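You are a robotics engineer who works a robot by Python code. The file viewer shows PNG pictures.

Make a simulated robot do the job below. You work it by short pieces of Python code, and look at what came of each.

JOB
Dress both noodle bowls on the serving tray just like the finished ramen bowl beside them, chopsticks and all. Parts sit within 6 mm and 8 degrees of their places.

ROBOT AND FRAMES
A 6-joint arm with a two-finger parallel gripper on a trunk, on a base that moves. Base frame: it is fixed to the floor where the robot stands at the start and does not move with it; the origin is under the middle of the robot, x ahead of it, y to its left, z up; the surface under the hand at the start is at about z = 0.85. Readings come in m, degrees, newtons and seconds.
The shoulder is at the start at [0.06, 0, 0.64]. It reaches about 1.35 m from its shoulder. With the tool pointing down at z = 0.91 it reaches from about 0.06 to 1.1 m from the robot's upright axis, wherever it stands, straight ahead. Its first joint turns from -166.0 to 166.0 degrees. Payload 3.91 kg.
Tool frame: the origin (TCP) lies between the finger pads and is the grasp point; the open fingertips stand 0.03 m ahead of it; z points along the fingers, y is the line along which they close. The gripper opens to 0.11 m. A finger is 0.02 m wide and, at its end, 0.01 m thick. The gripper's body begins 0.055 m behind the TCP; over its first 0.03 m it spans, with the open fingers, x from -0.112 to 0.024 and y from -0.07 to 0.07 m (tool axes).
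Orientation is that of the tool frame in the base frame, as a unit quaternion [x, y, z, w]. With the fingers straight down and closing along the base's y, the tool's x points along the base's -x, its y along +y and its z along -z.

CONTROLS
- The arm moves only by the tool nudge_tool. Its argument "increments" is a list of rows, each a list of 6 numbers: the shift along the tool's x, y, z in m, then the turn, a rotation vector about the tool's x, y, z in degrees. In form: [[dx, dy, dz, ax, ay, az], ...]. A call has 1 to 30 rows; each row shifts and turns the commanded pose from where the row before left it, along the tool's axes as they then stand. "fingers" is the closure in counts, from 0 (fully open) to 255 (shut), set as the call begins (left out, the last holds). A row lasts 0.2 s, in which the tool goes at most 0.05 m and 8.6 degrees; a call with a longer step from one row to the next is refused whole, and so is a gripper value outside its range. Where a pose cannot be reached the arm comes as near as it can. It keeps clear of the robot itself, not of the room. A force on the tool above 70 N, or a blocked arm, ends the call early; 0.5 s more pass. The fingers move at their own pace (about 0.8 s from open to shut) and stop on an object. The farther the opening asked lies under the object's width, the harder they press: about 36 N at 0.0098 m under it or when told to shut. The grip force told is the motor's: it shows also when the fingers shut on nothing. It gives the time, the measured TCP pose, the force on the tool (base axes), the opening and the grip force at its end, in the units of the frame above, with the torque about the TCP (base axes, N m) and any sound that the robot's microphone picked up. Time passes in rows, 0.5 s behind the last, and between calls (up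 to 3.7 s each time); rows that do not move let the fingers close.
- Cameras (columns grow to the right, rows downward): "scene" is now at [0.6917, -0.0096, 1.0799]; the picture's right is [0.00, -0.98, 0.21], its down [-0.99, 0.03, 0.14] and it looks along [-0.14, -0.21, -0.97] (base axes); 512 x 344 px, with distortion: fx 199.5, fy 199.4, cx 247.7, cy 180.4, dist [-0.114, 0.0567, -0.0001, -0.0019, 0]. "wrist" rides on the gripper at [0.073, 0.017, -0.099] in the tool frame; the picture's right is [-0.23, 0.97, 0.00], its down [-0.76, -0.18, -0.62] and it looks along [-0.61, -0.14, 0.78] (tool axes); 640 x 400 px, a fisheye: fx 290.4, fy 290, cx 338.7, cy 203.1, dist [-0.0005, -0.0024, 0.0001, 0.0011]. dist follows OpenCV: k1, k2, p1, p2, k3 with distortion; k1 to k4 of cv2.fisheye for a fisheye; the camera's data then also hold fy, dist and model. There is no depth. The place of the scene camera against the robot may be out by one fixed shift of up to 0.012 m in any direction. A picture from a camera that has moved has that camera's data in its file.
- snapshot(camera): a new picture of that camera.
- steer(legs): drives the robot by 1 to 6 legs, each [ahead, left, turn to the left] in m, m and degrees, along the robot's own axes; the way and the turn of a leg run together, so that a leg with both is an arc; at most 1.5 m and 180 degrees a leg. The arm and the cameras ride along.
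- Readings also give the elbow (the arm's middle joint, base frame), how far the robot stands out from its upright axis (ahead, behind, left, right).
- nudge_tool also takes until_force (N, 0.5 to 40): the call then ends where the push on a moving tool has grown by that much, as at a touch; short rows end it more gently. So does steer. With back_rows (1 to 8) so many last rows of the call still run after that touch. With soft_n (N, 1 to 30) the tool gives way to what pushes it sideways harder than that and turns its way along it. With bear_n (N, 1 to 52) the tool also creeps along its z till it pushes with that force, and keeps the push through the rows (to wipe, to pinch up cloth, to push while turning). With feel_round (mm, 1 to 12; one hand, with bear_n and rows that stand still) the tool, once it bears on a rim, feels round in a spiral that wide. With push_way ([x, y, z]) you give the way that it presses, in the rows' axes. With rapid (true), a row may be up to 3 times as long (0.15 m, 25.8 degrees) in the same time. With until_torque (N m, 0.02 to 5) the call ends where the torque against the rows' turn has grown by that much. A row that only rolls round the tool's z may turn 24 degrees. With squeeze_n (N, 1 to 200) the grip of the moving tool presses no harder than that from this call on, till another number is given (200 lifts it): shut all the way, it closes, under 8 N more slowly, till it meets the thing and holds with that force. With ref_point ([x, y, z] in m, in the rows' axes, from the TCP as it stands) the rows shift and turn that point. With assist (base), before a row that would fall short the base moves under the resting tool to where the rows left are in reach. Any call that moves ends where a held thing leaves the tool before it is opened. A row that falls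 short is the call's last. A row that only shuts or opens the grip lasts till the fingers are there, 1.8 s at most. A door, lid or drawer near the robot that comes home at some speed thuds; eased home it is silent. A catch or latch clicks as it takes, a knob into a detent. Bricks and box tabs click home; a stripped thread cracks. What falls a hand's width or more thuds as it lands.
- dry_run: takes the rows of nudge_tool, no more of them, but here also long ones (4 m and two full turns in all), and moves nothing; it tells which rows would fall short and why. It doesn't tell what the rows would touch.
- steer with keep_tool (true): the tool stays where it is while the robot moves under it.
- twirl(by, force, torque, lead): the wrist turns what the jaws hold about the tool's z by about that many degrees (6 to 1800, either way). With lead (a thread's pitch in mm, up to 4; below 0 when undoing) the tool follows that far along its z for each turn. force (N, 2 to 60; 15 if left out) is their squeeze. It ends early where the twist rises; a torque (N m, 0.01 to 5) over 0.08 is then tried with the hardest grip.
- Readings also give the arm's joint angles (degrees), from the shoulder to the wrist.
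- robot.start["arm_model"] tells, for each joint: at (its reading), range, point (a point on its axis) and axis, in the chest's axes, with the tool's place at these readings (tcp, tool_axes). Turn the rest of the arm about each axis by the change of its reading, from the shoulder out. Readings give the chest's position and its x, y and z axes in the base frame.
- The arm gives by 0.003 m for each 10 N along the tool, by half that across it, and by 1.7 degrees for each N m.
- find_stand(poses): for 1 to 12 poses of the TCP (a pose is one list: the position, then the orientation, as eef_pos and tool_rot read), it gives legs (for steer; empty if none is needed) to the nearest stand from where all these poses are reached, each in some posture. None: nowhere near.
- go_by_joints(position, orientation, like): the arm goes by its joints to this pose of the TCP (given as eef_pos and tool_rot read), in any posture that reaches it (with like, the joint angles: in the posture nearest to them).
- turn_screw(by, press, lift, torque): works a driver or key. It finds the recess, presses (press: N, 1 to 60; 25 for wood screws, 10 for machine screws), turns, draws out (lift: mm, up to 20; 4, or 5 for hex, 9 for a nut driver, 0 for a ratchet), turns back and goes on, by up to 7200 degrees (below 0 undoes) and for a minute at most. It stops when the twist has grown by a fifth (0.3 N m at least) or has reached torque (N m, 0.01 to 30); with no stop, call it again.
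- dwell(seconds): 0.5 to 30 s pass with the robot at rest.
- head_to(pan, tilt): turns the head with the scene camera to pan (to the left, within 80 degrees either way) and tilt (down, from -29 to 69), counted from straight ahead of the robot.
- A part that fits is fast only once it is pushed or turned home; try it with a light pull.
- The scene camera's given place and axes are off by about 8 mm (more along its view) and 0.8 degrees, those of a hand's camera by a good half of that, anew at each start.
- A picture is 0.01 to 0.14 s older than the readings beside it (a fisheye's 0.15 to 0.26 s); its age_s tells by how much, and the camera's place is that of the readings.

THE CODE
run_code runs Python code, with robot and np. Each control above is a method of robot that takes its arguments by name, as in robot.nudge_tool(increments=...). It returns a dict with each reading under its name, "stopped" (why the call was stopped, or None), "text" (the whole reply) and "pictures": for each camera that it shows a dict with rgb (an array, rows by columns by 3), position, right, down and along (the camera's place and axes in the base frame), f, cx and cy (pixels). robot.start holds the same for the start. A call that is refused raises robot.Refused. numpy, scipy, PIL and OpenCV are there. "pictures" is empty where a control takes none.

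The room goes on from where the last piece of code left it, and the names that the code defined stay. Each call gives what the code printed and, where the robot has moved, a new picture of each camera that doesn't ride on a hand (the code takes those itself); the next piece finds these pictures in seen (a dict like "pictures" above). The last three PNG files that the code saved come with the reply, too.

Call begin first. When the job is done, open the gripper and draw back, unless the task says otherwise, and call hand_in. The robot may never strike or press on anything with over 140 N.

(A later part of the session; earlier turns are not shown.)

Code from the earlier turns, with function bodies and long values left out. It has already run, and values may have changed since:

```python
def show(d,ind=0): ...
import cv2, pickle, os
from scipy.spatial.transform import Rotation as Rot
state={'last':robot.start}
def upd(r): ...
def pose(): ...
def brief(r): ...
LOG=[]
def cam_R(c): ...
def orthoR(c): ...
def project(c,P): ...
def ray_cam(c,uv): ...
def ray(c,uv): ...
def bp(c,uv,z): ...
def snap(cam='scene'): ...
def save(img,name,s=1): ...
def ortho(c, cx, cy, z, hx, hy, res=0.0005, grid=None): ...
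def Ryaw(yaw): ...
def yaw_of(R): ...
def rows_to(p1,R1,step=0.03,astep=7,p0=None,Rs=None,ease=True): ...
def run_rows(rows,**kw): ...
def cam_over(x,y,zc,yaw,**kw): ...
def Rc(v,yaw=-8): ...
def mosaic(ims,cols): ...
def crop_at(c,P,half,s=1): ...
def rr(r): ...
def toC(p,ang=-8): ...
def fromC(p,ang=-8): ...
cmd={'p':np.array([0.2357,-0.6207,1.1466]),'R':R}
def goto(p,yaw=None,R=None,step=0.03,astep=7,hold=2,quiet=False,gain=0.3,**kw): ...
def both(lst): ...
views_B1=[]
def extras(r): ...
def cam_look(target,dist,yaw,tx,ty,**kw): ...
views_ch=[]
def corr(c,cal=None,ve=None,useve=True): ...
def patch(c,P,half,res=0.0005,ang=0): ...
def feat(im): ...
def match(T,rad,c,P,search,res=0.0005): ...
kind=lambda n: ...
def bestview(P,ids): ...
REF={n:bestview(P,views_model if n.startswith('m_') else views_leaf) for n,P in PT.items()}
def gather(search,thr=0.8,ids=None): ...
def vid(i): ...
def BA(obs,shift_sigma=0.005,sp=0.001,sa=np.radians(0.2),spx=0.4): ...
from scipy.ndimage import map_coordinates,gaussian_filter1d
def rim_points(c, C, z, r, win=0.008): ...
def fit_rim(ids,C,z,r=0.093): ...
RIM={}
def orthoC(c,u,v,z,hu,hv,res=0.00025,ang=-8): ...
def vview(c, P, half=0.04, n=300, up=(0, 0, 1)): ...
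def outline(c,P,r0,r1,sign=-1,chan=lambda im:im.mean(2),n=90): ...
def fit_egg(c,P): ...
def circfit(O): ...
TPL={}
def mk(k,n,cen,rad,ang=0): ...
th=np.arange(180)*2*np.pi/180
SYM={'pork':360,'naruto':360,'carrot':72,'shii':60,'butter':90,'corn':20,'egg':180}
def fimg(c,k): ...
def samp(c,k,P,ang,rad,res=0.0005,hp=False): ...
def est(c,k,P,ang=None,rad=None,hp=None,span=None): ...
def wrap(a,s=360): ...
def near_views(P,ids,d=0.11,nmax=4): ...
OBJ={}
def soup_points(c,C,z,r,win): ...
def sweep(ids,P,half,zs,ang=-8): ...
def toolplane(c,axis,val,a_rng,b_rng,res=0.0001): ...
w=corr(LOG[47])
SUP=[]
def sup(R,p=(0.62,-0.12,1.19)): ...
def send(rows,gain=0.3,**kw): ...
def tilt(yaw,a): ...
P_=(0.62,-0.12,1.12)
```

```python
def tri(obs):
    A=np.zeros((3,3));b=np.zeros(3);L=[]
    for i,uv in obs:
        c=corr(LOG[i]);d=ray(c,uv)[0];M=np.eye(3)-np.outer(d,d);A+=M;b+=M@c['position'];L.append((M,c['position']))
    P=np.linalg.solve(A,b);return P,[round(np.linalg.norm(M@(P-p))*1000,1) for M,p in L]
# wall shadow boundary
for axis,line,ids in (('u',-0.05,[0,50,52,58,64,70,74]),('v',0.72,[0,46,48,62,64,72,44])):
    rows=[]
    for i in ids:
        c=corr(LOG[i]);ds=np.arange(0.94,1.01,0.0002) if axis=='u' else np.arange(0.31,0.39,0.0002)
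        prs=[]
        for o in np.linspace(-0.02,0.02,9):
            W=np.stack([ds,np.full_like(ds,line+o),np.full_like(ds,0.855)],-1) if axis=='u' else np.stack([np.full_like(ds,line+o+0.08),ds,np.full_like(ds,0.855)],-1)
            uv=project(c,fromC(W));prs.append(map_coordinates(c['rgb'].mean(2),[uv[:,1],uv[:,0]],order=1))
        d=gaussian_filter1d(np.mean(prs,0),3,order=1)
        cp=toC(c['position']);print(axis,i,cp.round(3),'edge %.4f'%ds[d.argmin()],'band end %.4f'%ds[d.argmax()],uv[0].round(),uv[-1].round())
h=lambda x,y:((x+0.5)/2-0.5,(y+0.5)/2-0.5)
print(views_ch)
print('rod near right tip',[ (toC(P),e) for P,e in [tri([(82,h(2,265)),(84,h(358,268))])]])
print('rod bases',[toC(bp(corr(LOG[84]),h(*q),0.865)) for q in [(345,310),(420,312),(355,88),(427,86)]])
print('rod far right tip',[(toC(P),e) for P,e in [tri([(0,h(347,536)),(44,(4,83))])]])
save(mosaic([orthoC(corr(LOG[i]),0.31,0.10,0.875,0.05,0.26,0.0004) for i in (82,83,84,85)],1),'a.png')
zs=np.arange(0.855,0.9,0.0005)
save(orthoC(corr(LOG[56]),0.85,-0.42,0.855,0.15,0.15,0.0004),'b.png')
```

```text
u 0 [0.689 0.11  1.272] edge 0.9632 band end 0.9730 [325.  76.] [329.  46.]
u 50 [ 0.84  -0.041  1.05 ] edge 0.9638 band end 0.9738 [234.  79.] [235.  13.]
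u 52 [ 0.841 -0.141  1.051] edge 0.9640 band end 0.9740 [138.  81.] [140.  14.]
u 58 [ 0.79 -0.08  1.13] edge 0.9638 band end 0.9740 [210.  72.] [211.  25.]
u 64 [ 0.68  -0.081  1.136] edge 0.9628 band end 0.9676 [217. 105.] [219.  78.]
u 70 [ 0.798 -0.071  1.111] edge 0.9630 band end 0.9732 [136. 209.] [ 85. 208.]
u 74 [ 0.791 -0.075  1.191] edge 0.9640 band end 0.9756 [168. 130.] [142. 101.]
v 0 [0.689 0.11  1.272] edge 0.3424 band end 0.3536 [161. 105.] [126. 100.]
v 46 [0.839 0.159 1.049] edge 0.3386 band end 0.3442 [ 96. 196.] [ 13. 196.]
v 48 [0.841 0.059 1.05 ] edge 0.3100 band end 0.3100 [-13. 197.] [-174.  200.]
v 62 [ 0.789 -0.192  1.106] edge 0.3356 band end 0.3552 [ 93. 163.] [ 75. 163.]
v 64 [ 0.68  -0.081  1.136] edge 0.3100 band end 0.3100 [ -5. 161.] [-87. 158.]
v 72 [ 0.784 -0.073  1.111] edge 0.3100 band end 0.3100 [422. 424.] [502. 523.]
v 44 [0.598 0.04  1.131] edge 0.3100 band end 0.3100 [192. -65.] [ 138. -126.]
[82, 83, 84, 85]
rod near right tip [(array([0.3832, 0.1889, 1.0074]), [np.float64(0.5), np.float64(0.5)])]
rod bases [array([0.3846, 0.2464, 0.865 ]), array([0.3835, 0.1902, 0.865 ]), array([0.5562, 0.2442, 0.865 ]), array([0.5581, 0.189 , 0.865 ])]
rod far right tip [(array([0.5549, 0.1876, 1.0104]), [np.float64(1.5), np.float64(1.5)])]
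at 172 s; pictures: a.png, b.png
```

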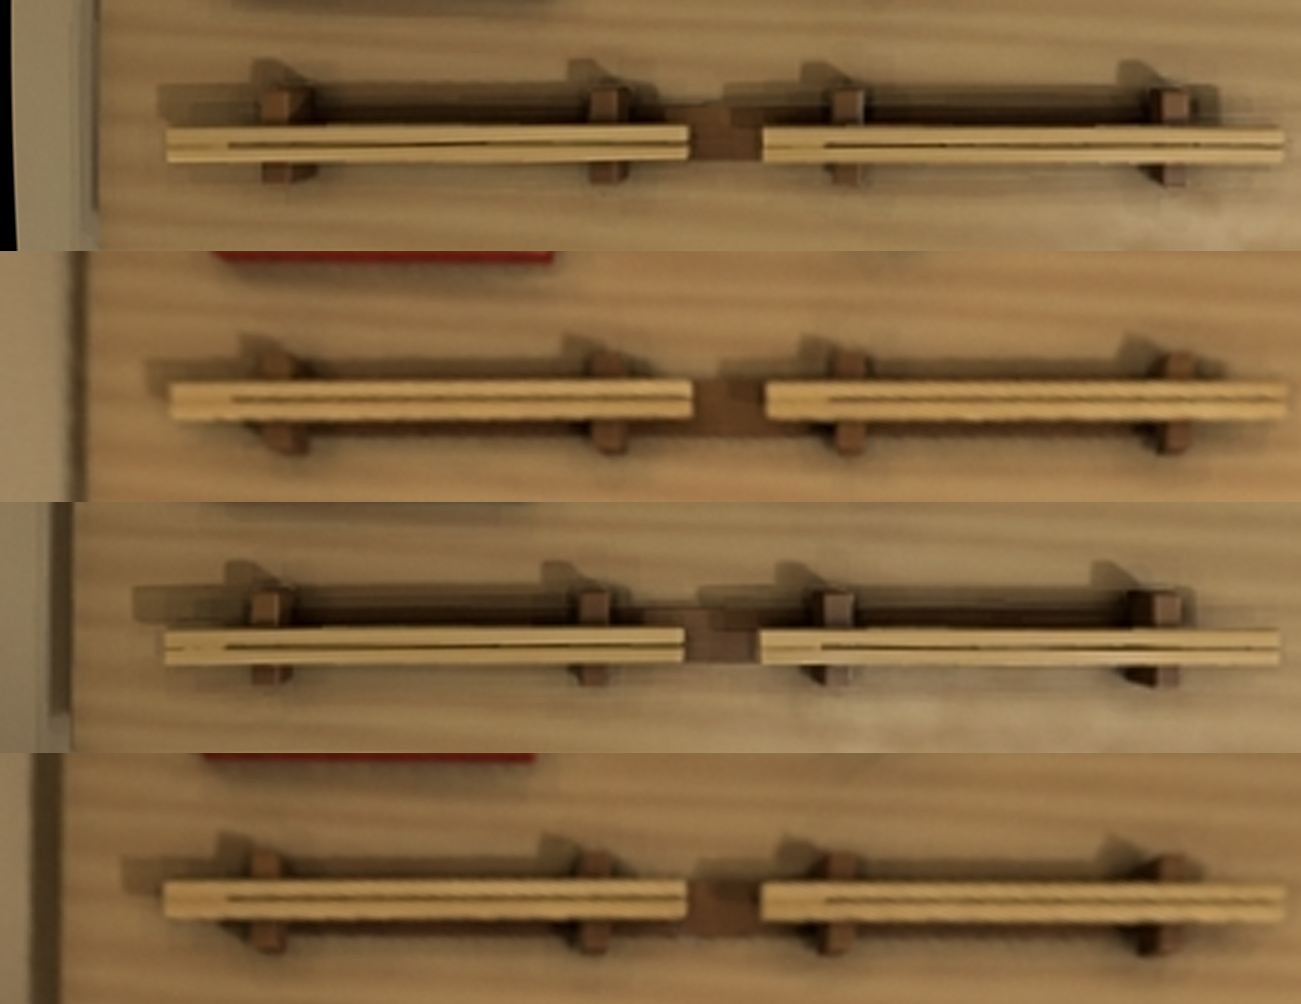

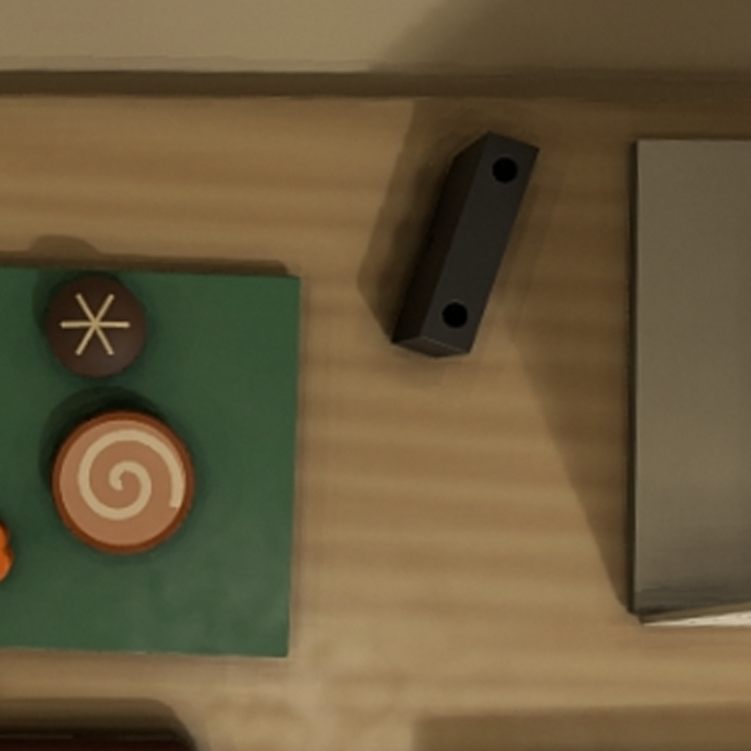

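```python
MC=np.array([RIM['m'][0],RIM['m'][1]])*0.5+OBJ['m_naruto1']['P'][:2]*0.5
SLOT={s:dict(k=kind(n),d=OBJ[n]['P'][:2]-MC,a=OBJ[n]['a']) for s,n in dict(E1='m_egg1',E2='m_egg2',P1='m_pork1',P2='m_pork2',CA='m_carrot1',SH='m_shii1',NA='m_naruto1',BU='m_butter1').items()}
SLOT['P1']['a']=SLOT['P2']['a']=-87.2
# corn in the model: rim of the kernels under the butter
res=[est(corr(LOG[i]),'corn',np.r_[OBJ['m_butter1']['P'][:2],0.926]) for i in (14,10,26)]
print([(toC(r[0]),round(r[1],1),round(float(r[2]),2)) for r in res])
save(mosaic([patch(corr(LOG[i]),np.r_[OBJ['m_butter1']['P'][:2],0.925],0.03,0.00015,-8)[0] for i in (14,10,26)]+[patch(corr(LOG[i]),OBJ[n]['P'],0.03,0.00015,0)[0] for i,n in ((REF['naruto1'],'naruto1'),(26,'m_naruto1'),(REF['corn1'],'corn1'))],3),'a.png')
for s,v in SLOT.items(): print(s,(toC(v['d'])*1000).round(1),'r %.1f'%(np.linalg.norm(v['d'])*1000),'th %.1f'%(np.degrees(np.arctan2(v['d'][1],v['d'][0]))+8.5),'a %.1f'%v['a'])
c=corr(LOG[REF['naruto1']]);O=outline(c,TPL['naruto']['P'],0.013,0.021,-1,lambda im:im[...,0],n=180);rr_=np.linalg.norm(O-TPL['naruto']['P'][:2],axis=1)
F=[(rr_*np.exp(1j*m*th)).sum() for m in range(8,20)];m=8+int(np.argmax(np.abs(F)));print('naruto lobes',m,'phase',np.degrees(np.angle(F[m-8])/m),rr_.max(),rr_.min())
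c=corr(LOG[REF['corn1']]);O=outline(c,TPL['corn']['P'],0.0165,0.022,-1,lambda im:im[...,0],n=180);rr_=np.linalg.norm(O-TPL['corn']['P'][:2],axis=1)
F=[(rr_*np.exp(1j*m*th)).sum() for m in range(12,24)];m=12+int(np.argmax(np.abs(F)));print('corn lobes',m,'phase',np.degrees(np.angle(F[m-12])/m),np.percentile(rr_,[10,50,90]))
```

```text
[(array([ 0.4164, -0.617 ,  0.926 ]), np.float64(9.6), 0.94), (array([ 0.4162, -0.617 ,  0.926 ]), np.float64(10.1), 0.93), (array([ 0.4162, -0.6177,  0.926 ]), np.float64(10.7), 0.96)]
E1 [60.1  7.8] r 60.6 th 7.9 a -0.0
E2 [ 44.3 -42.5] r 61.3 th -43.3 a -50.4
P1 [-51.4  32.4] r 60.8 th 148.3 a -87.2
P2 [-51.8 -32.3] r 61.1 th -147.6 a -87.2
CA [37.4 46.4] r 59.6 th 51.6 a -10.2
SH [ -4.3 -61.1] r 61.3 th -93.5 a -0.1
NA [0.  0.2] r 0.2 th 83.5 a -152.3
BU [-3.7 60.1] r 60.2 th 94.0 a -8.5
naruto lobes 12 phase -6.948516092639069 0.017800000000000014 0.016099999999999975
corn lobes 15 phase 0.24946860116802555 [0.0183 0.0195 0.0213]
at 172 s; pictures: a.png
```

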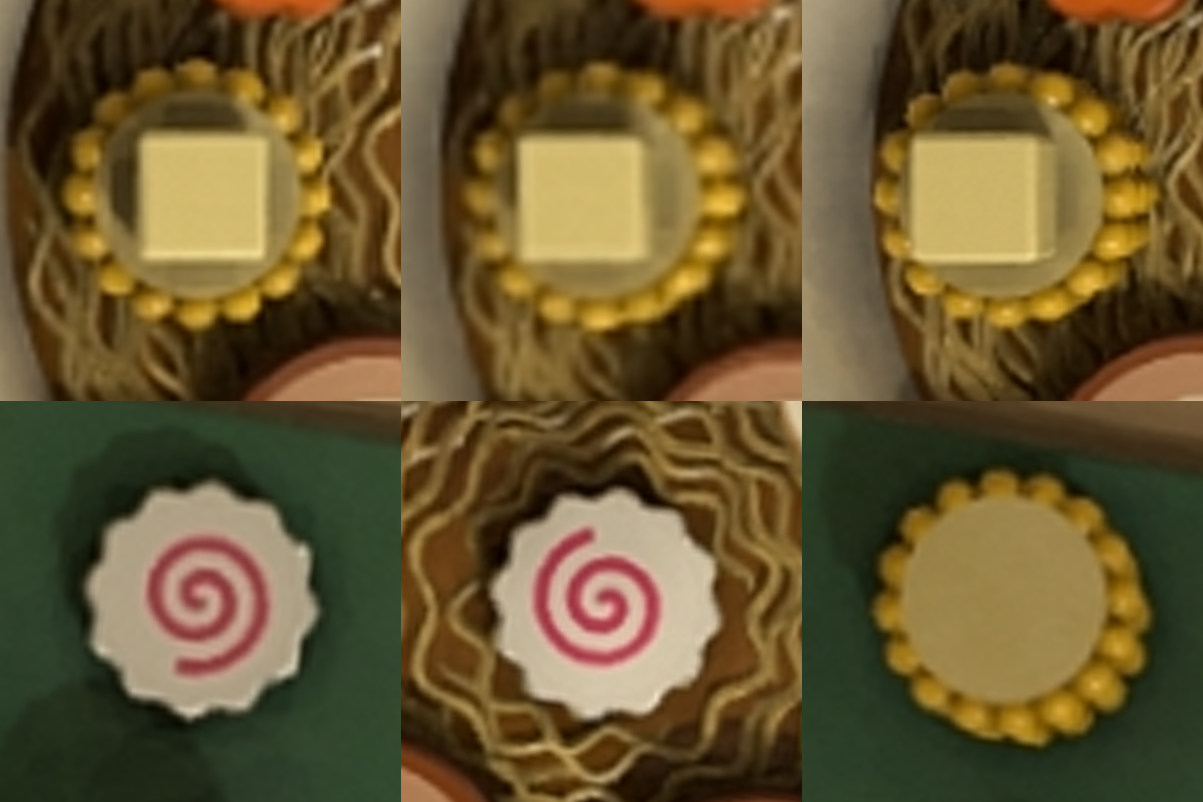

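```python
SYM['corn']=22.5
SLOT['CO']=dict(k='corn',d=fromC([-0.0029,0.0607]),a=11.0);SLOT['BU']['d']=fromC([-0.003,0.0606]);SLOT['NA']['d']=np.zeros(2)
SLOT['CA']['d']=fromC([0.0378,0.0468])
HT={'pork':0.010,'naruto':0.010,'carrot':0.010,'butter':0.010,'egg':0.019,'corn':0.019,'shii':0.017}
TIP={'pork':0.002,'naruto':0.002,'carrot':0.002,'butter':0.002,'egg':0.008,'corn':0.005,'shii':0.0015}
WID={'pork':0.052,'naruto':0.0345,'carrot':0.027,'butter':0.0185,'egg':0.040,'corn':0.039,'shii':0.036}
ZPL=0.8592;ZB=0.9125
def shape(k,P,a,n=48):
    t=np.arange(n)*2*np.pi/n
    if k=='egg': x,y=0.026*np.cos(t),0.020*np.sin(t)
    elif k=='butter':
        r=0.0095/np.maximum(abs(np.cos(t)),abs(np.sin(t)));x,y=r*np.cos(t),r*np.sin(t)
    else:
        r={'pork':0.026,'naruto':0.0178,'carrot':0.0147,'corn':0.0198,'shii':0.018}[k];x,y=r*np.cos(t),r*np.sin(t)
    ca,sa=np.cos(np.radians(a)),np.sin(np.radians(a))
    return np.stack([P[0]+ca*x-sa*y,P[1]+sa*x+ca*y],-1)
def rect_dist(pts,cen,yaw,x0,x1,y0,y1,absy=False):
    # pts (n,2); cen (...,2), yaw (...) ; local x = head direction, local y = left of it
    ca,sa=np.cos(np.radians(yaw))[...,None],np.sin(np.radians(yaw))[...,None]
    dx=pts[:,0]-cen[...,0,None];dy=pts[:,1]-cen[...,1,None]
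    X=ca*dx+sa*dy;Y=-sa*dx+ca*dy
    if absy: Y=np.abs(Y)
    qx=np.maximum(x0-X,X-x1);qy=np.maximum(y0-Y,Y-y1)
    return (np.hypot(np.maximum(qx,0),np.maximum(qy,0))+np.minimum(np.maximum(qx,qy),0)).min(-1)
def to_world(loc,cen,yaw):
    ca,sa=np.cos(np.radians(yaw))[...,None],np.sin(np.radians(yaw))[...,None];loc=np.array(loc)
    return np.stack([cen[...,0,None]+ca*loc[:,0]-sa*loc[:,1],cen[...,1,None]+sa*loc[:,0]+ca*loc[:,1]],-1)
HULL=[(0.127,0.037),(0.127,-0.037),(0.014,0.071),(0.014,-0.071),(-0.014,0.071),(-0.014,-0.071),(-0.035,0.057),(-0.035,-0.057),(-0.095,0.037),(-0.102,0.02),(-0.1,-0.008)]
RODS=fromC(np.array([(0.384,0.189),(0.384,0.245),(0.557,0.188),(0.557,0.244)]))
def wall_clear(cen,yaw):
    H=toC(to_world(HULL,cen,yaw))
    return np.minimum.reduce([(0.972+0.0087*(H[...,1]+0.05)-H[...,0]).min(-1),(0.345-H[...,1]).min(-1),np.where((H[...,0]>0.72),H[...,1]+0.515,1).min(-1)])
def rod_clear(cen,yaw):
    return np.minimum.reduce([rect_dist(RODS,cen,yaw,0,0.127,-0.045,0.045),rect_dist(RODS,cen,yaw,-0.045,0.045,-0.071,0.071),rect_dist(RODS,cen,yaw,-0.102,0,-0.015,0.04)])-0.004
tt=np.arange(120)*np.pi/60
RIMPTS=np.concatenate([RIM[b][:2]+0.103*np.stack([np.cos(tt),np.sin(tt)],-1) for b in (1,2)])
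def head_bowl(cen,yaw): return rect_dist(RIMPTS,cen,yaw,0,0.127,-0.045,0.045)
def j7(cen,yaw): return -(yaw-np.degrees(np.arctan2(cen[...,1],cen[...,0]-0.06)))
def wall_r(h): return 0.0825+h*0.69
PIECES=[n for n in OBJ if not n.startswith('m_')]
SS=np.array([-0.005,-0.0035,-0.002,0,0.002,0.0035,0.005])
def options(n,b,s):
    o=OBJ[n];k=o['k'];sl=SLOT[s];a=o['a']
    if k in('pork','shii'): ys=np.arange(-170,171,3.)
    elif k=='corn': ys=a+1.5+11.25+22.5*np.arange(-9,9)
    elif k=='naruto': ys=a-7+15+30*np.arange(-12,12)
    elif k=='egg': ys=a+180*np.arange(-2,3)
    elif k=='butter': ys=a+90*np.arange(-3,4)
    elif k=='carrot': ys=a+90+36*np.arange(-9,9)
    ys=ys[abs(ys)<175]
    ds=wrap(sl['a']-a,SYM[k])+SYM[k]*np.arange(-12,13);ds=ds[abs(ds)<300]
    ss=SS if k in('pork','shii','egg') else (SS[1:-1] if k in('corn',) else SS[2:-2])
    Y,D,S=[v.ravel() for v in np.meshgrid(ys,ds,ss,indexing='ij')]
    Y2=Y+D;u=lambda y:np.stack([np.cos(np.radians(y)),np.sin(np.radians(y))],-1)
    C1=o['P'][:2]+S[:,None]*u(Y);C2=RIM[b][:2]+sl['d']+S[:,None]*u(Y2)
    ok=(abs(j7(C1,Y))<147)&(abs(j7(C2,Y2))<147)
    Y,Y2,S,C1,C2=Y[ok],Y2[ok],S[ok],C1[ok],C2[ok]
    if len(Y)==0: return None
    hc=np.minimum.reduce([wall_clear(C1,Y),head_bowl(C1,Y),rod_clear(C1,Y)-0.005,rod_clear(C2,Y2)-0.005])
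    h=TIP[k]+(0.019 if k=='butter' else 0);w2=WID[k]/2+0.0015;w1=WID[k]/2+0.003
    cor=to_world([(x,y) for x in(-.01,.01) for y in(-w2-.01,w2+.01)],C2,Y2)
    wc=wall_r(h)-np.linalg.norm(cor-RIM[b][:2],axis=-1).max(-1)
    ok=(hc>0.008)&(wc>0.001)
    Y,Y2,S,C1,C2,hc,wc=[v[ok] for v in (Y,Y2,S,C1,C2,hc,wc)]
    if len(Y)==0: return None
    pc=np.stack([rect_dist(shape(OBJ[m]['k'],OBJ[m]['P'],OBJ[m]['a']),C1,Y,-.01,.01,w1,w1+.01,True) if m!=n and np.linalg.norm(OBJ[m]['P'][:2]-o['P'][:2])<0.1 else np.ones(len(Y)) for m in PIECES],-1)
    bc=np.stack([rect_dist(shape(v['k'],RIM[b][:2]+v['d'],v['a']),C2,Y2,-.01,.01,w2,w2+.01,True) if t!=s and HT[v['k']]+(0.019 if t=='BU' else 0)>h-0.003 and not(s=='BU' and t=='CO') else np.ones(len(Y)) for t,v in SLOT.items()],-1)
    return dict(Y=Y,Y2=Y2,S=S,hc=hc,wc=wc,pc=pc,bc=bc)
SL=list(SLOT)
OPT={(n,b,s):options(n,b,s) for n in PIECES for b in (1,2) for s in SL if SLOT[s]['k']==OBJ[n]['k']}
for key,o in OPT.items(): print(key,None if o is None else (len(o['Y']),round(o['hc'].max()*1000),round(o['wc'].max()*1000,1)),end='; ')
```

```text
('egg1', 1, 'E1') (14, 41, np.float64(14.9)); ('egg1', 1, 'E2') (28, 41, np.float64(13.9)); ('egg1', 2, 'E1') (14, 41, np.float64(14.9)); ('egg1', 2, 'E2') (14, 41, np.float64(13.9)); ('egg2', 1, 'E1') (7, 52, np.float64(14.9)); ('egg2', 1, 'E2') (14, 52, np.float64(13.9)); ('egg2', 2, 'E1') (7, 52, np.float64(14.9)); ('egg2', 2, 'E2') (7, 52, np.float64(13.9)); ('egg3', 1, 'E1') (7, 40, np.float64(14.9)); ('egg3', 1, 'E2') (14, 40, np.float64(13.9)); ('egg3', 2, 'E1') (7, 40, np.float64(14.9)); ('egg3', 2, 'E2') (7, 40, np.float64(13.9)); ('egg4', 1, 'E1') (14, 46, np.float64(14.9)); ('egg4', 1, 'E2') (28, 46, np.float64(13.9)); ('egg4', 2, 'E1') (14, 46, np.float64(14.9)); ('egg4', 2, 'E2') (14,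 46, np.float64(13.9)); ('pork1', 1, 'P1') None; ('pork1', 1, 'P2') (52, 43, np.float64(7.4)); ('pork1', 2, 'P1') None; ('pork1', 2, 'P2') (58, 43, np.float64(7.4)); ('pork2', 1, 'P1') (45, 58, np.float64(7.6)); ('pork2', 1, 'P2') (46, 60, np.float64(7.5)); ('pork2', 2, 'P1') (30, 58, np.float64(7.6)); ('pork2', 2, 'P2') (54, 65, np.float64(7.5)); ('pork3', 1, 'P1') (44, 54, np.float64(7.7)); ('pork3', 1, 'P2') (42, 63, np.float64(7.4)); ('pork3', 2, 'P1') (29, 54, np.float64(7.7)); ('pork3', 2, 'P2') (52, 63, np.float64(7.4)); ('pork4', 1, 'P1') (44, 79, np.float64(7.7)); ('pork4', 1, 'P2') (38, 71, np.float64(7.4)); ('pork4', 2, 'P1') (29, 79, np.float64(7.7)); ('pork4', 2, 'P2') (47, 71, np.float64(7.4)); ('naruto1', 1, 'NA') (18, 34, np.float64(53.4)); ('naruto1', 2, 'NA') (15, 34, np.float64(53.4)); ('naruto2', 1, 'NA') (21, 76, np.float64(53.4)); ('naruto2', 2, 'NA') (21, 76, np.float64(53.4)); ('carrot1', 1, 'CA') (28, 75, np.float64(11.0)); ('carrot1', 2, 'CA') (31, 86, np.float64(11.0)); ('carrot2', 1, 'CA') (25, 59, np.float64(11.0)); ('carrot2', 2, 'CA') (28, 59, np.float64(11.0)); ('shii1', 1, 'SH') (288, 39, np.float64(10.6)); ('shii1', 2, 'SH') (288, 39, np.float64(10.6)); ('shii2', 1, 'SH') (660, 74, np.float64(10.7)); ('shii2', 2, 'SH') (660, 74, np.float64(10.7)); ('butter1', 1, 'BU') (12, 15, np.float64(24.2)); ('butter1', 2, 'BU') (18, 15, np.float64(24.2)); ('butter2', 1, 'BU') (12, 17, np.float64(24.2)); ('butter2', 2, 'BU') (18, 17, np.float64(24.2)); ('corn1', 1, 'CO') (84, 28, np.float64(9.1)); ('corn1', 2, 'CO') (126, 28, np.float64(9.1)); ('corn2', 1, 'CO') (132, 45, np.float64(9.1)); ('corn2', 2, 'CO') (198, 64, np.float64(9.1));
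at 172 s; pictures: none, as the robot has not moved
```

```python
import random,functools
PIDX={n:i for i,n in enumerate(PIECES)};SIDX={s:i for i,s in enumerate(SL)}
@functools.lru_cache(None)
def step_best(n,b,s,rem,placed):
    o=OPT[(n,b,s)]
    if o is None: return (-20,None)
    pc=o['pc'][:,[PIDX[m] for m in rem]].min(1) if rem else np.ones(len(o['Y']))
    bc=o['bc'][:,[SIDX[t] for t in placed]].min(1) if placed else np.ones(len(o['Y']))
    pen=lambda c,sc:np.exp(-np.minimum(c*1000,30)/sc)
    cost=pen(pc+0.001,2)+pen(bc,2)+pen(o['wc']-0.001,2)+0.5*pen(o['hc']-0.01,5)+0.05*(abs(o['S'])/0.005)**2+0.01*abs(o['Y2']-o['Y'])/90
    i=int(cost.argmin());return (-cost[i],dict(n=n,b=b,s=s,Y=o['Y'][i],Y2=o['Y2'][i],S=o['S'][i],pc=pc[i],bc=bc[i],wc=o['wc'][i],hc=o['hc'][i]))
NEAR={n:[m for m in PIECES if m!=n and np.linalg.norm(OBJ[m]['P'][:2]-OBJ[n]['P'][:2])<0.1] for n in PIECES}
def evalseq(seq):
    rem=set(PIECES);pl={1:set(),2:set()};tot=0;out=[]
    for n,b,s in seq:
        if s=='BU' and 'CO' not in pl[b]: tot-=50
        rem.discard(n)
        sc,d=step_best(n,b,s,tuple(m for m in NEAR[n] if m in rem),tuple(sorted(pl[b])));tot+=sc;out.append(d);pl[b].add(s)
    return tot,out
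best=None
for seed in range(6):
    random.seed(seed);seq=[]
    for k in HT:
        ps=[n for n in PIECES if OBJ[n]['k']==k];sl=[(b,s) for b in(1,2) for s in SL if SLOT[s]['k']==k];random.shuffle(sl);seq+=[(n,b,s) for n,(b,s) in zip(ps,sl)]
    random.shuffle(seq);cur=evalseq(seq)[0];N=15000
    for it in range(N):
        T=0.5*(0.002/0.5)**(it/N);q=list(seq);u=random.random()
        if u<0.6: q.insert(random.randrange(18),q.pop(random.randrange(18)))
        else:
            i=random.randrange(18);j=random.choice([j for j in range(18) if j!=i and OBJ[q[j][0]]['k']==OBJ[q[i][0]]['k']])
            if u<0.8: q[i],q[j]=(q[j][0],)+q[i][1:],(q[i][0],)+q[j][1:]
            else: q[i],q[j]=(q[i][0],)+q[j][1:],(q[j][0],)+q[i][1:]
        sc=evalseq(q)[0]
        if sc>cur or random.random()<np.exp((sc-cur)/T): seq,cur=q,sc
    print(seed,cur)
    if best is None or cur>best[0]: best=(cur,seq)
PLAN=evalseq(best[1])[1]
def pplan(PLAN):
    for i,d in enumerate(PLAN): print(i,d['n'],d['b'],d['s'],'Y %.0f -> %.0f S %.1f'%(d['Y'],d['Y2'],d['S']*1000),'pick %.1f bowl-nb %.1f bowlwall %.1f hand %.0f'%tuple(min(d[k]*1000,99) for k in('pc','bc','wc','hc')))
pplan(PLAN)
```

```text
0 -7.064435640747096
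1 -7.06123850968291
2 -7.060862698293584
3 -7.066045623645245
4 -7.064930356873664
5 -7.064943513422571
0 carrot2 1 CA Y -106 -> -136 S 2.0 pick 14.2 bowl-nb 99.0 bowlwall 11.0 hand 45
1 carrot1 2 CA Y 58 -> 44 S -2.0 pick 15.4 bowl-nb 99.0 bowlwall 11.0 hand 68
2 naruto2 2 NA Y -26 -> 66 S 0.0 pick 19.2 bowl-nb 30.8 bowlwall 53.4 hand 63
3 shii2 2 SH Y -113 -> -101 S -2.0 pick 13.3 bowl-nb 35.0 bowlwall 8.0 hand 47
4 pork2 1 P1 Y 46 -> -41 S 5.0 pick 12.7 bowl-nb 42.1 bowlwall 7.6 hand 32
5 pork4 2 P1 Y 46 -> -41 S 5.0 pick 8.7 bowl-nb 35.1 bowlwall 7.7 hand 53
6 shii1 1 SH Y -101 -> -101 S -2.0 pick 48.0 bowl-nb 56.1 bowlwall 7.8 hand 31
7 corn1 1 CO Y -100 -> -89 S -3.5 pick 21.4 bowl-nb -0.0 bowlwall 2.9 hand 24
8 pork3 2 P2 Y 115 -> 22 S 0.0 pick 12.1 bowl-nb 2.5 bowlwall 2.5 hand 60
9 corn2 2 CO Y 87 -> 91 S 3.5 pick 26.7 bowl-nb -0.0 bowlwall 2.9 hand 45
10 butter1 1 BU Y -90 -> -99 S -2.0 pick 14.8 bowl-nb 99.0 bowlwall 20.5 hand 15
11 egg3 2 E2 Y 0 -> -50 S 3.5 pick 14.7 bowl-nb 4.5 bowlwall 6.2 hand 31
12 egg2 2 E1 Y -9 -> -0 S 5.0 pick 35.4 bowl-nb 0.9 bowlwall 5.8 hand 42
13 egg1 1 E2 Y 108 -> 130 S -3.5 pick 59.9 bowl-nb 4.5 bowlwall 6.2 hand 37
14 naruto1 1 NA Y 98 -> -54 S 0.0 pick 49.0 bowl-nb 16.2 bowlwall 53.4 hand 33
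15 butter2 2 BU Y 99 -> 81 S 2.0 pick 99.0 bowl-nb 39.7 bowlwall 20.5 hand 17
16 pork1 1 P2 Y -86 -> -160 S -2.0 pick 99.0 bowl-nb 1.7 bowlwall 3.3 hand 42
17 egg4 1 E1 Y 86 -> -0 S 5.0 pick 99.0 bowl-nb 0.9 bowlwall 5.8 hand 46
at 172 s; pictures: none, as the robot has not moved
```

```python
def cnt(gap): return int(np.clip(round(255*(1-gap/0.11)),0,255))
def path_clear(p0,y0,p1,y1,n=30):
    s=np.linspace(0,1,n);C=p0[:2]+s[:,None]*(np.array(p1[:2])-p0[:2]);Y=y0+s*(y1-y0);Z=p0[2]+s*(p1[2]-p0[2])
    w=wall_clear(C,Y).min();r=np.where(Z<1.06,rod_clear(C,Y),1).min();return w,r,abs(j7(C,Y)).max()
def cur_yaw():
    y=yaw_of(cmd['R']);ja=state['last']['joint angles'];y0=-(ja[0]+ja[-1]);return y0+wrap(y-y0)
def go(p,yaw=None,step=0.03,astep=7.5,minw=0.008,hold=2,quiet=True,gain=0.3,**kw):
    p=np.array(p,float);y0=cur_yaw();yaw=y0 if yaw is None else yaw
    w,rd,jj=path_clear(cmd['p'],y0,p,yaw)
    assert w>minw and rd>0.006 and jj<152,('path',w,rd,jj)
    p0=cmd['p'].copy();L=np.linalg.norm(p-p0);A=abs(yaw-y0);n=max(1,int(np.ceil(max(L/step,A/astep))))
    wt=np.array([0.5]+[1.0]*(n-1)+[0.5]) if n>=3 else np.ones(n);s=np.cumsum(wt)/wt.sum()
    rows=[];pp,RR=p0,cmd['R']
    for a in s:
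        pn=p0+a*(p-p0);Rn=Ryaw(y0+a*(yaw-y0))
        rows.append([float(v) for v in list(RR.inv().apply(pn-pp))+list(np.degrees((RR.inv()*Rn).as_rotvec()))]);pp,RR=pn,Rn
    r=send(rows+[[0]*6]*hold,gain=gain,**kw)
    if not quiet or r['stopped']: print('t',r['t'],'posC',toC(r['eef_pos']),'yaw %.1f'%yaw_of(pose()[1]),'res',(r['res']*1000).round(1),'F',r.get('mean force',r['wrist_force']),'gap',r['finger_gap'],'gf',r['grasp_force'],r['stopped'] or '')
    extras(r)
    if r['stopped'] and 'until_force' not in kw: raise RuntimeError(r['text'])
    return r
T=fromC([0.785,-0.355])
go([T[0],T[1],1.03],-60,fingers=cnt(0.012),quiet=False)
go([T[0],T[1],ZPL+0.03+0.02],quiet=False)
go([T[0],T[1],ZPL+0.03+0.006],step=0.005,quiet=False)
w=snap('wrist');save(w,'w.png',2)
print(state['last']['text'])
save(orthoC(corr(LOG[views_B1[2]]),*toC(RIM[1][:2]),0.911,0.11,0.11),'a.png')
```

```text
t 175.9 posC [ 0.7857 -0.3563  1.0301] yaw -59.8 res [ 0.5 -1.4  0.1] F [-0.02, -0.39, 0.0] gap 0.0126 gf 0.0 
t 177.7 posC [ 0.7853 -0.3547  0.9079] yaw -59.8 res [ 0.3  0.3 -1.3] F [0.4, -0.08, -0.63] gap 0.0126 gf 0.1 
t 178.9 posC [ 0.7853 -0.3541  0.8969] yaw -59.8 res [0.4 0.8 1.7] F [-0.01, 0.28, 1.6] gap 0.0126 gf 0.0 
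t: 178.9
eef_pos: [0.7284, -0.46, 0.8969]
tool_rot: [0.499, 0.867, 0.0, -0.002]
wrist_force: [-1.0, 0.2, 2.8]
mean force: [-0.01, 0.28, 1.6]
wrist_torque: [0.07, 0.0, 0.01]
finger_gap: 0.0126
grasp_force: 0.0
joint angles: [34.6, 21.7, 0.0, 80.1, 0.0, 78.1, 25.4]
elbow: [0.2752, -0.1471, 1.1729]
joints allow a turn about the tool's z of: [140.0, -190.0]
robot x, y, heading: [0.0, 0.0035, 0.2]
stands out: [0.821, 0.305, 0.305, 0.588]
chest position: [0.0628, -0.0018, 0.6386]
chest axes: [[1.0, 0.0, -0.0039], [0.0, 1.0, 0.0021], [0.0039, -0.0021, 1.0]]
head pan, tilt: [0.0, 0.1]
at 179 s; pictures: scene, w.png, a.png
```

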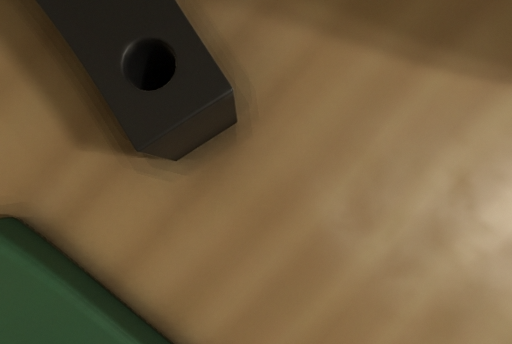

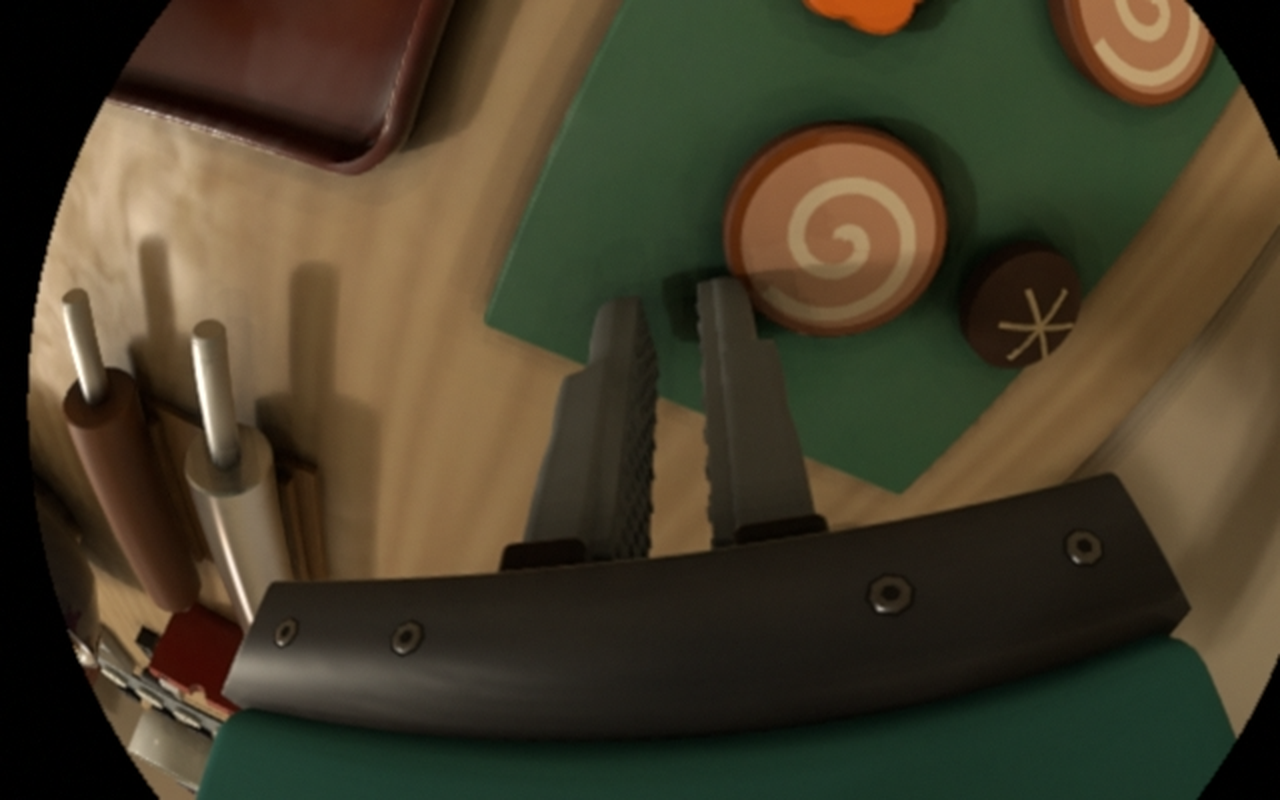

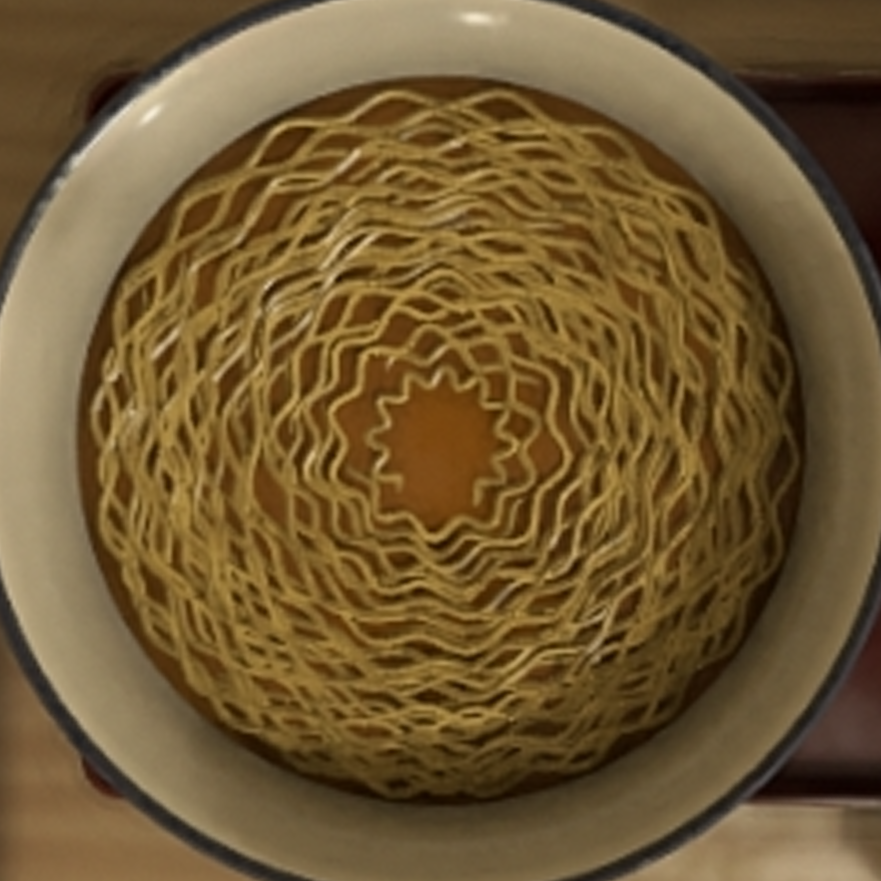

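```python
p=cmd['p'].copy();go([p[0],p[1],0.93],step=0.01,quiet=False)
w=snap('wrist');print('pork4',est(corr(w),'pork',OBJ['pork4']['P'],ang=0),OBJ['pork4']['P'])
def finger_clear(cen,yaw,gap,skip=(),objs=None):
    return sorted([(round(float(rect_dist(shape(o['k'],o['P'],o['a']),np.array(cen[:2])[None],np.array([float(yaw)]),-.01,.01,gap/2,gap/2+.01,True)[0])*1000,1),n) for n,o in OBJ.items() if not n.startswith('m_') and n not in skip])[:3]
print(finger_clear(T,-60,0.0126))
for q in ([0.765,-0.36],[0.77,-0.365],[0.845,-0.365],[0.835,0.045],[0.835,0.145]): print(q,finger_clear(fromC(q),-60,0.0126),finger_clear(fromC(q),-90,0.0126))
```

```text
t 180.4 posC [ 0.7856 -0.355   0.93  ] yaw -59.8 res [ 0.4 -0.3  0. ] F [-0.26, 0.26, 0.02] gap 0.0126 gf 0.0 
pork4 (array([ 0.7585, -0.4286,  0.8695]), np.float64(0.5083115368196496), np.float64(0.9851037859916687)) [ 0.7574 -0.4282  0.8695]
[(0.1, 'pork4'), (58.7, 'shii1'), (60.0, 'carrot2')]
[0.765, -0.36] [(18.3, 'pork4'), (65.2, 'carrot2'), (78.2, 'shii1')] [(15.7, 'pork4'), (70.2, 'carrot2'), (77.3, 'shii1')]
[0.77, -0.365] [(17.6, 'pork4'), (69.6, 'carrot2'), (76.7, 'shii1')] [(16.3, 'pork4'), (75.1, 'shii1'), (75.2, 'carrot2')]
[0.845, -0.365] [(22.7, 'pork4'), (23.3, 'shii1'), (94.2, 'carrot2')] [(16.7, 'pork4'), (26.8, 'shii1'), (89.9, 'carrot2')]
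[0.835, 0.045] [(-0.8, 'egg1'), (23.1, 'egg2'), (28.9, 'corn2')] [(-4.9, 'egg1'), (18.0, 'egg2'), (26.2, 'corn2')]
[0.835, 0.145] [(9.0, 'pork1'), (14.7, 'carrot1'), (24.5, 'corn1')] [(11.0, 'pork1'), (16.1, 'carrot1'), (17.7, 'corn1')]
at 180 s; pictures: scene
```

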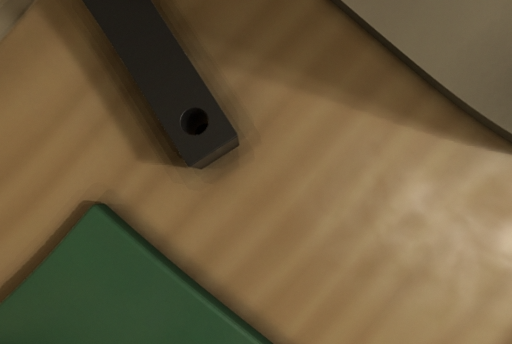

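```python
T=fromC([0.767,-0.358]);print(finger_clear(T,-60,0.0126))
go([T[0],T[1],0.93],-60)
go([T[0],T[1],ZPL+0.03+0.006],step=0.01,quiet=False)
for dz in (0.004,0.003,0.002,0.001,0.0,-0.001,-0.002,-0.003,-0.004,-0.005):
    r=go([T[0],T[1],ZPL+0.03+dz],hold=5,gain=0.0)
    print(dz,'cmd %.4f'%cmd['p'][2],r['eef_pos'][2],r['mean force'])
    if r['mean force'][2]>4: break
r=go([T[0],T[1],0.93],step=0.01,quiet=False)
```

```text
[(15.5, 'pork4'), (63.0, 'carrot2'), (75.5, 'shii1')]
t 182.9 posC [ 0.7679 -0.3572  0.8952] yaw -60.0 res [1.  0.7 0. ] F [-0.24, 0.22, -0.15] gap 0.0126 gf 0.0 
0.004 cmd 0.8932 0.8956 [-0.12, 0.0, -0.24]
0.003 cmd 0.8922 0.8927 [0.01, -0.07, 0.2]
0.002 cmd 0.8912 0.8925 [-0.18, -0.23, -0.31]
0.001 cmd 0.8902 0.8919 [0.18, 0.22, -0.15]
0.0 cmd 0.8892 0.8903 [0.16, 0.09, 0.0]
-0.001 cmd 0.8882 0.8889 [0.03, -0.05, -0.02]
-0.002 cmd 0.8872 0.8881 [0.4, 0.53, 0.73]
-0.003 cmd 0.8862 0.888 [-1.31, 0.43, 1.59]
-0.004 cmd 0.8852 0.888 [-1.89, 0.03, 4.09]
t 196.2 posC [ 0.7668 -0.3582  0.9305] yaw -60.0 res [-0.2 -0.1  0.5] F [-0.2, 0.38, -0.36] gap 0.0124 gf 0.1
at 196 s; pictures: scene
```

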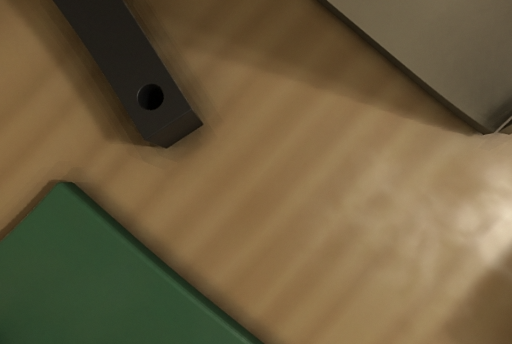

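```python
DZ=0.0288
def wall_r(h): return 0.088+h*0.35
TIP.update(egg=0.010,corn=0.008,pork=0.0025)
import inspect
def options(n,b,s):
    o=OBJ[n];k=o['k'];sl=SLOT[s];a=o['a']
    if k in('pork','shii'): ys=np.arange(-171,172,3.)
    elif k=='corn': ys=a+1.5+11.25+22.5*np.arange(-9,9)
    elif k=='naruto': ys=a-7+15+30*np.arange(-12,12)
    elif k=='egg': ys=a+180*np.arange(-2,3)
    elif k=='butter': ys=a+90*np.arange(-3,4)
    elif k=='carrot': ys=a+90+36*np.arange(-9,9)
    ys=ys[abs(ys)<175]
    ds=wrap(sl['a']-a,SYM[k])+SYM[k]*np.arange(-12,13);ds=ds[abs(ds)<300]
    ss=SS if k in('pork','shii','egg') else (SS[1:-1] if k in('corn',) else (SS[2:-2] if k=='carrot' else SS[3:4]))
    Y,D,S=[v.ravel() for v in np.meshgrid(ys,ds,ss,indexing='ij')]
    Y2=Y+D;u=lambda y:np.stack([np.cos(np.radians(y)),np.sin(np.radians(y))],-1)
    C1=o['P'][:2]+S[:,None]*u(Y);C2=RIM[b][:2]+sl['d']+S[:,None]*u(Y2)
    ok=(abs(j7(C1,Y))<145)&(abs(j7(C2,Y2))<145)
    Y,Y2,S,C1,C2=Y[ok],Y2[ok],S[ok],C1[ok],C2[ok]
    if len(Y)==0: return None
    hc=np.minimum.reduce([wall_clear(C1,Y),head_bowl(C1,Y),rod_clear(C1,Y)-0.005,rod_clear(C2,Y2)-0.005])
    h=TIP[k]+(0.019 if k=='butter' else 0);w2=WID[k]/2+0.0015;w1=WID[k]/2+0.004
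    cor=to_world([(x,y) for x in(-.01,.01) for y in(-w2-.01,w2+.01)],C2,Y2)
    wc=wall_r(h)-np.linalg.norm(cor-RIM[b][:2],axis=-1).max(-1)
    ok=(hc>0.008)&(wc>0.001)
    Y,Y2,S,C1,C2,hc,wc=[v[ok] for v in (Y,Y2,S,C1,C2,hc,wc)]
    if len(Y)==0: return None
    pc=np.stack([rect_dist(shape(OBJ[m]['k'],OBJ[m]['P'],OBJ[m]['a']),C1,Y,-.01,.01,w1,w1+.01,True) if m!=n and np.linalg.norm(OBJ[m]['P'][:2]-o['P'][:2])<0.1 else np.ones(len(Y)) for m in PIECES],-1)
    bc=np.stack([rect_dist(shape(v['k'],RIM[b][:2]+v['d'],v['a']),C2,Y2,-.01,.01,w2,w2+.01,True) if t!=s and HT[v['k']]+(0.019 if t=='BU' else 0)>h-0.003 and not(s=='BU' and t=='CO') else np.ones(len(Y)) for t,v in SLOT.items()],-1)
    return dict(Y=Y,Y2=Y2,S=S,hc=hc,wc=wc,pc=pc,bc=bc)
OPT={(n,b,s):options(n,b,s) for n in PIECES for b in (1,2) for s in SL if SLOT[s]['k']==OBJ[n]['k']}
step_best.cache_clear()
def anneal(seeds=5,N=15000):
    best=None
    for seed in range(seeds):
        random.seed(seed);seq=[]
        for k in HT:
            ps=[n for n in PIECES if OBJ[n]['k']==k];sl=[(b,s) for b in(1,2) for s in SL if SLOT[s]['k']==k];random.shuffle(sl);seq+=[(n,b,s) for n,(b,s) in zip(ps,sl)]
        random.shuffle(seq);cur=evalseq(seq)[0]
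        for it in range(N):
            T=0.5*(0.002/0.5)**(it/N);q=list(seq);u=random.random()
            if u<0.6: q.insert(random.randrange(18),q.pop(random.randrange(18)))
            else:
                i=random.randrange(18);j=random.choice([j for j in range(18) if j!=i and OBJ[q[j][0]]['k']==OBJ[q[i][0]]['k']])
                if u<0.8: q[i],q[j]=(q[j][0],)+q[i][1:],(q[i][0],)+q[j][1:]
                else: q[i],q[j]=(q[i][0],)+q[j][1:],(q[j][0],)+q[i][1:]
            sc=evalseq(q)[0]
            if sc>cur or random.random()<np.exp((sc-cur)/T): seq,cur=q,sc
        if best is None or cur>best[0]: best=(cur,seq)
    return best
best=anneal();print(best[0]);PLAN=evalseq(best[1])[1];pplan(PLAN)
```

```text
-2.6167656790032656
0 shii2 1 SH Y -114 -> -102 S 0.0 pick 12.8 bowl-nb 99.0 bowlwall 11.2 hand 45
1 naruto2 1 NA Y -26 -> 66 S 0.0 pick 19.3 bowl-nb 32.2 bowlwall 58.3 hand 58
2 egg3 1 E1 Y 0 -> -0 S 0.0 pick 11.3 bowl-nb 37.0 bowlwall 13.9 hand 35
3 naruto1 2 NA Y 98 -> -54 S 0.0 pick 34.2 bowl-nb 99.0 bowlwall 58.3 hand 33
4 carrot1 1 CA Y -86 -> -100 S 2.0 pick 30.9 bowl-nb 6.0 bowlwall 5.8 hand 70
5 corn1 1 CO Y -100 -> -66 S 3.5 pick 17.9 bowl-nb 5.1 bowlwall 5.9 hand 24
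6 pork4 1 P1 Y 54 -> -33 S 0.0 pick 8.4 bowl-nb 3.8 bowlwall 5.4 hand 69
7 shii1 2 SH Y -102 -> -102 S 0.0 pick 47.8 bowl-nb 37.0 bowlwall 11.3 hand 31
8 egg2 2 E1 Y -9 -> -0 S 0.0 pick 31.2 bowl-nb 37.0 bowlwall 13.9 hand 47
9 egg1 1 E2 Y 108 -> 130 S -5.0 pick 27.0 bowl-nb 4.0 bowlwall 8.3 hand 36
10 pork1 2 P2 Y -93 -> -167 S -2.0 pick 99.0 bowl-nb 5.1 bowlwall 5.0 hand 42
11 pork3 1 P2 Y 114 -> 21 S -2.0 pick 13.0 bowl-nb 4.4 bowlwall 5.3 hand 59
12 carrot2 2 CA Y -70 -> -100 S 2.0 pick 16.1 bowl-nb 6.0 bowlwall 5.8 hand 57
13 corn2 2 CO Y -71 -> -66 S 3.5 pick 51.7 bowl-nb 5.1 bowlwall 5.9 hand 53
14 pork2 2 P1 Y 51 -> -36 S -2.0 pick 16.5 bowl-nb 3.9 bowlwall 5.1 hand 44
15 butter1 1 BU Y -90 -> -99 S 0.0 pick 13.0 bowl-nb 38.1 bowlwall 20.7 hand 15
16 egg4 2 E2 Y -94 -> -50 S 5.0 pick 99.0 bowl-nb 4.0 bowlwall 8.3 hand 44
17 butter2 2 BU Y 99 -> 81 S 0.0 pick 99.0 bowl-nb 38.1 bowlwall 20.7 hand 16
at 196 s; pictures: none, as the robot has not moved
```

```python
def mount(cam):
    ps=[];Rs=[]
    for c in LOG[10:]:
        if c['cam']==cam and 'cmdq' in c:
            R=Rot.from_quat(c['tq']);ps.append(R.inv().apply(c['position']-c['tcp']));Rs.append(R.inv()*Rot.from_matrix(orthoR(c).T))
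    return np.mean(ps,0),Rot.concatenate(Rs).mean()
MOUNT={k:mount(k) for k in('scene','wrist')};print({k:v[0] for k,v in MOUNT.items()})
def handcam(c,p=None,R=None):
    # camera as it would stand if the tool were exactly at pose p,R
    p=cmd['p'] if p is None else p;R=cmd['R'] if R is None else R
    o=dict(c);mp,mR=MOUNT[c['cam']];o['position']=p+R.apply(mp);o['right'],o['down'],o['along']=(R*mR).as_matrix().T
    return corr(o,useve=False)
ZT=1.01
def travel(p,yaw,**kw):
    p=np.array([p[0],p[1],ZT if len(p)<3 else p[2]]);p0=cmd['p'].copy();y0=cur_yaw()
    if p0[2]<ZT-0.005: go([p0[0],p0[1],ZT],step=0.025,hold=0);p0=cmd['p'].copy()
    good=lambda a,ya,b,yb:(lambda t:t[0]>0.012 and t[1]>0.02 and t[2]<150)(path_clear(a,ya,b,yb))
    if good(p0,y0,p,yaw): return go(p,yaw,**kw)
    for u,v in [(0.72,np.clip(toC(p)[1],-0.25,0.0)),(0.70,-0.1),(0.6,-0.12)]:
        m=fromC([u,v,max(ZT,p[2])])
        for ya,yb in [(yaw,yaw),(y0,y0),(y0,yaw)]:
            if good(p0,y0,m,ya) and good(m,ya,m,yb) and good(m,yb,p,yaw):
                go(m,ya,hold=0,gain=0.0,**kw)
                if yb!=ya: go(m,yb,hold=0,gain=0.0)
                return go(p,yaw)
    raise RuntimeError('no path')
uvec=lambda y:np.array([np.cos(np.radians(y)),np.sin(np.radians(y))])
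def draw(c,k,P,a,im,s,col):
    uv=project(c,np.c_[shape(k,P,a),np.full(48,P[2])]);cv2.polylines(im,[np.round(((uv+0.5)*s-0.5)*16).astype(np.int32)],True,col,1,cv2.LINE_AA,4)
def hover(d):
    o=OBJ[d['n']];k=o['k'];cen=o['P'][:2]+d['S']*uvec(d['Y'])
    travel(cen,d['Y'],fingers=cnt(WID[k]+0.022))
    go([*cen,ZPL+DZ+0.035],step=0.025,hold=3)
    w=snap('wrist');P,a,sc=est(handcam(w),k,o['P'],ang=o['a'])
    print('hover',d['n'],'seen-planned mm',((P-o['P'])[:2]*1000).round(1),'ang %.1f'%wrap(a-o['a'],SYM[k]),'score %.2f'%sc)
    im=cv2.resize(w['rgb'],None,fx=2,fy=2,interpolation=cv2.INTER_CUBIC);draw(handcam(w),k,o['P'],o['a'],im,2,(0,255,255));d['im_hover']=im
    d['seen']=(P,a,sc);return im
d=PLAN[0];save(hover(d),'w.png')
```

```text
{'scene': array([-0.1099,  0.0002, -0.0176]), 'wrist': array([ 0.0732,  0.0161, -0.0988])}
hover shii2 seen-planned mm [-0.9  2.9] ang -0.1 score 0.97
at 205 s; pictures: scene, w.png
```

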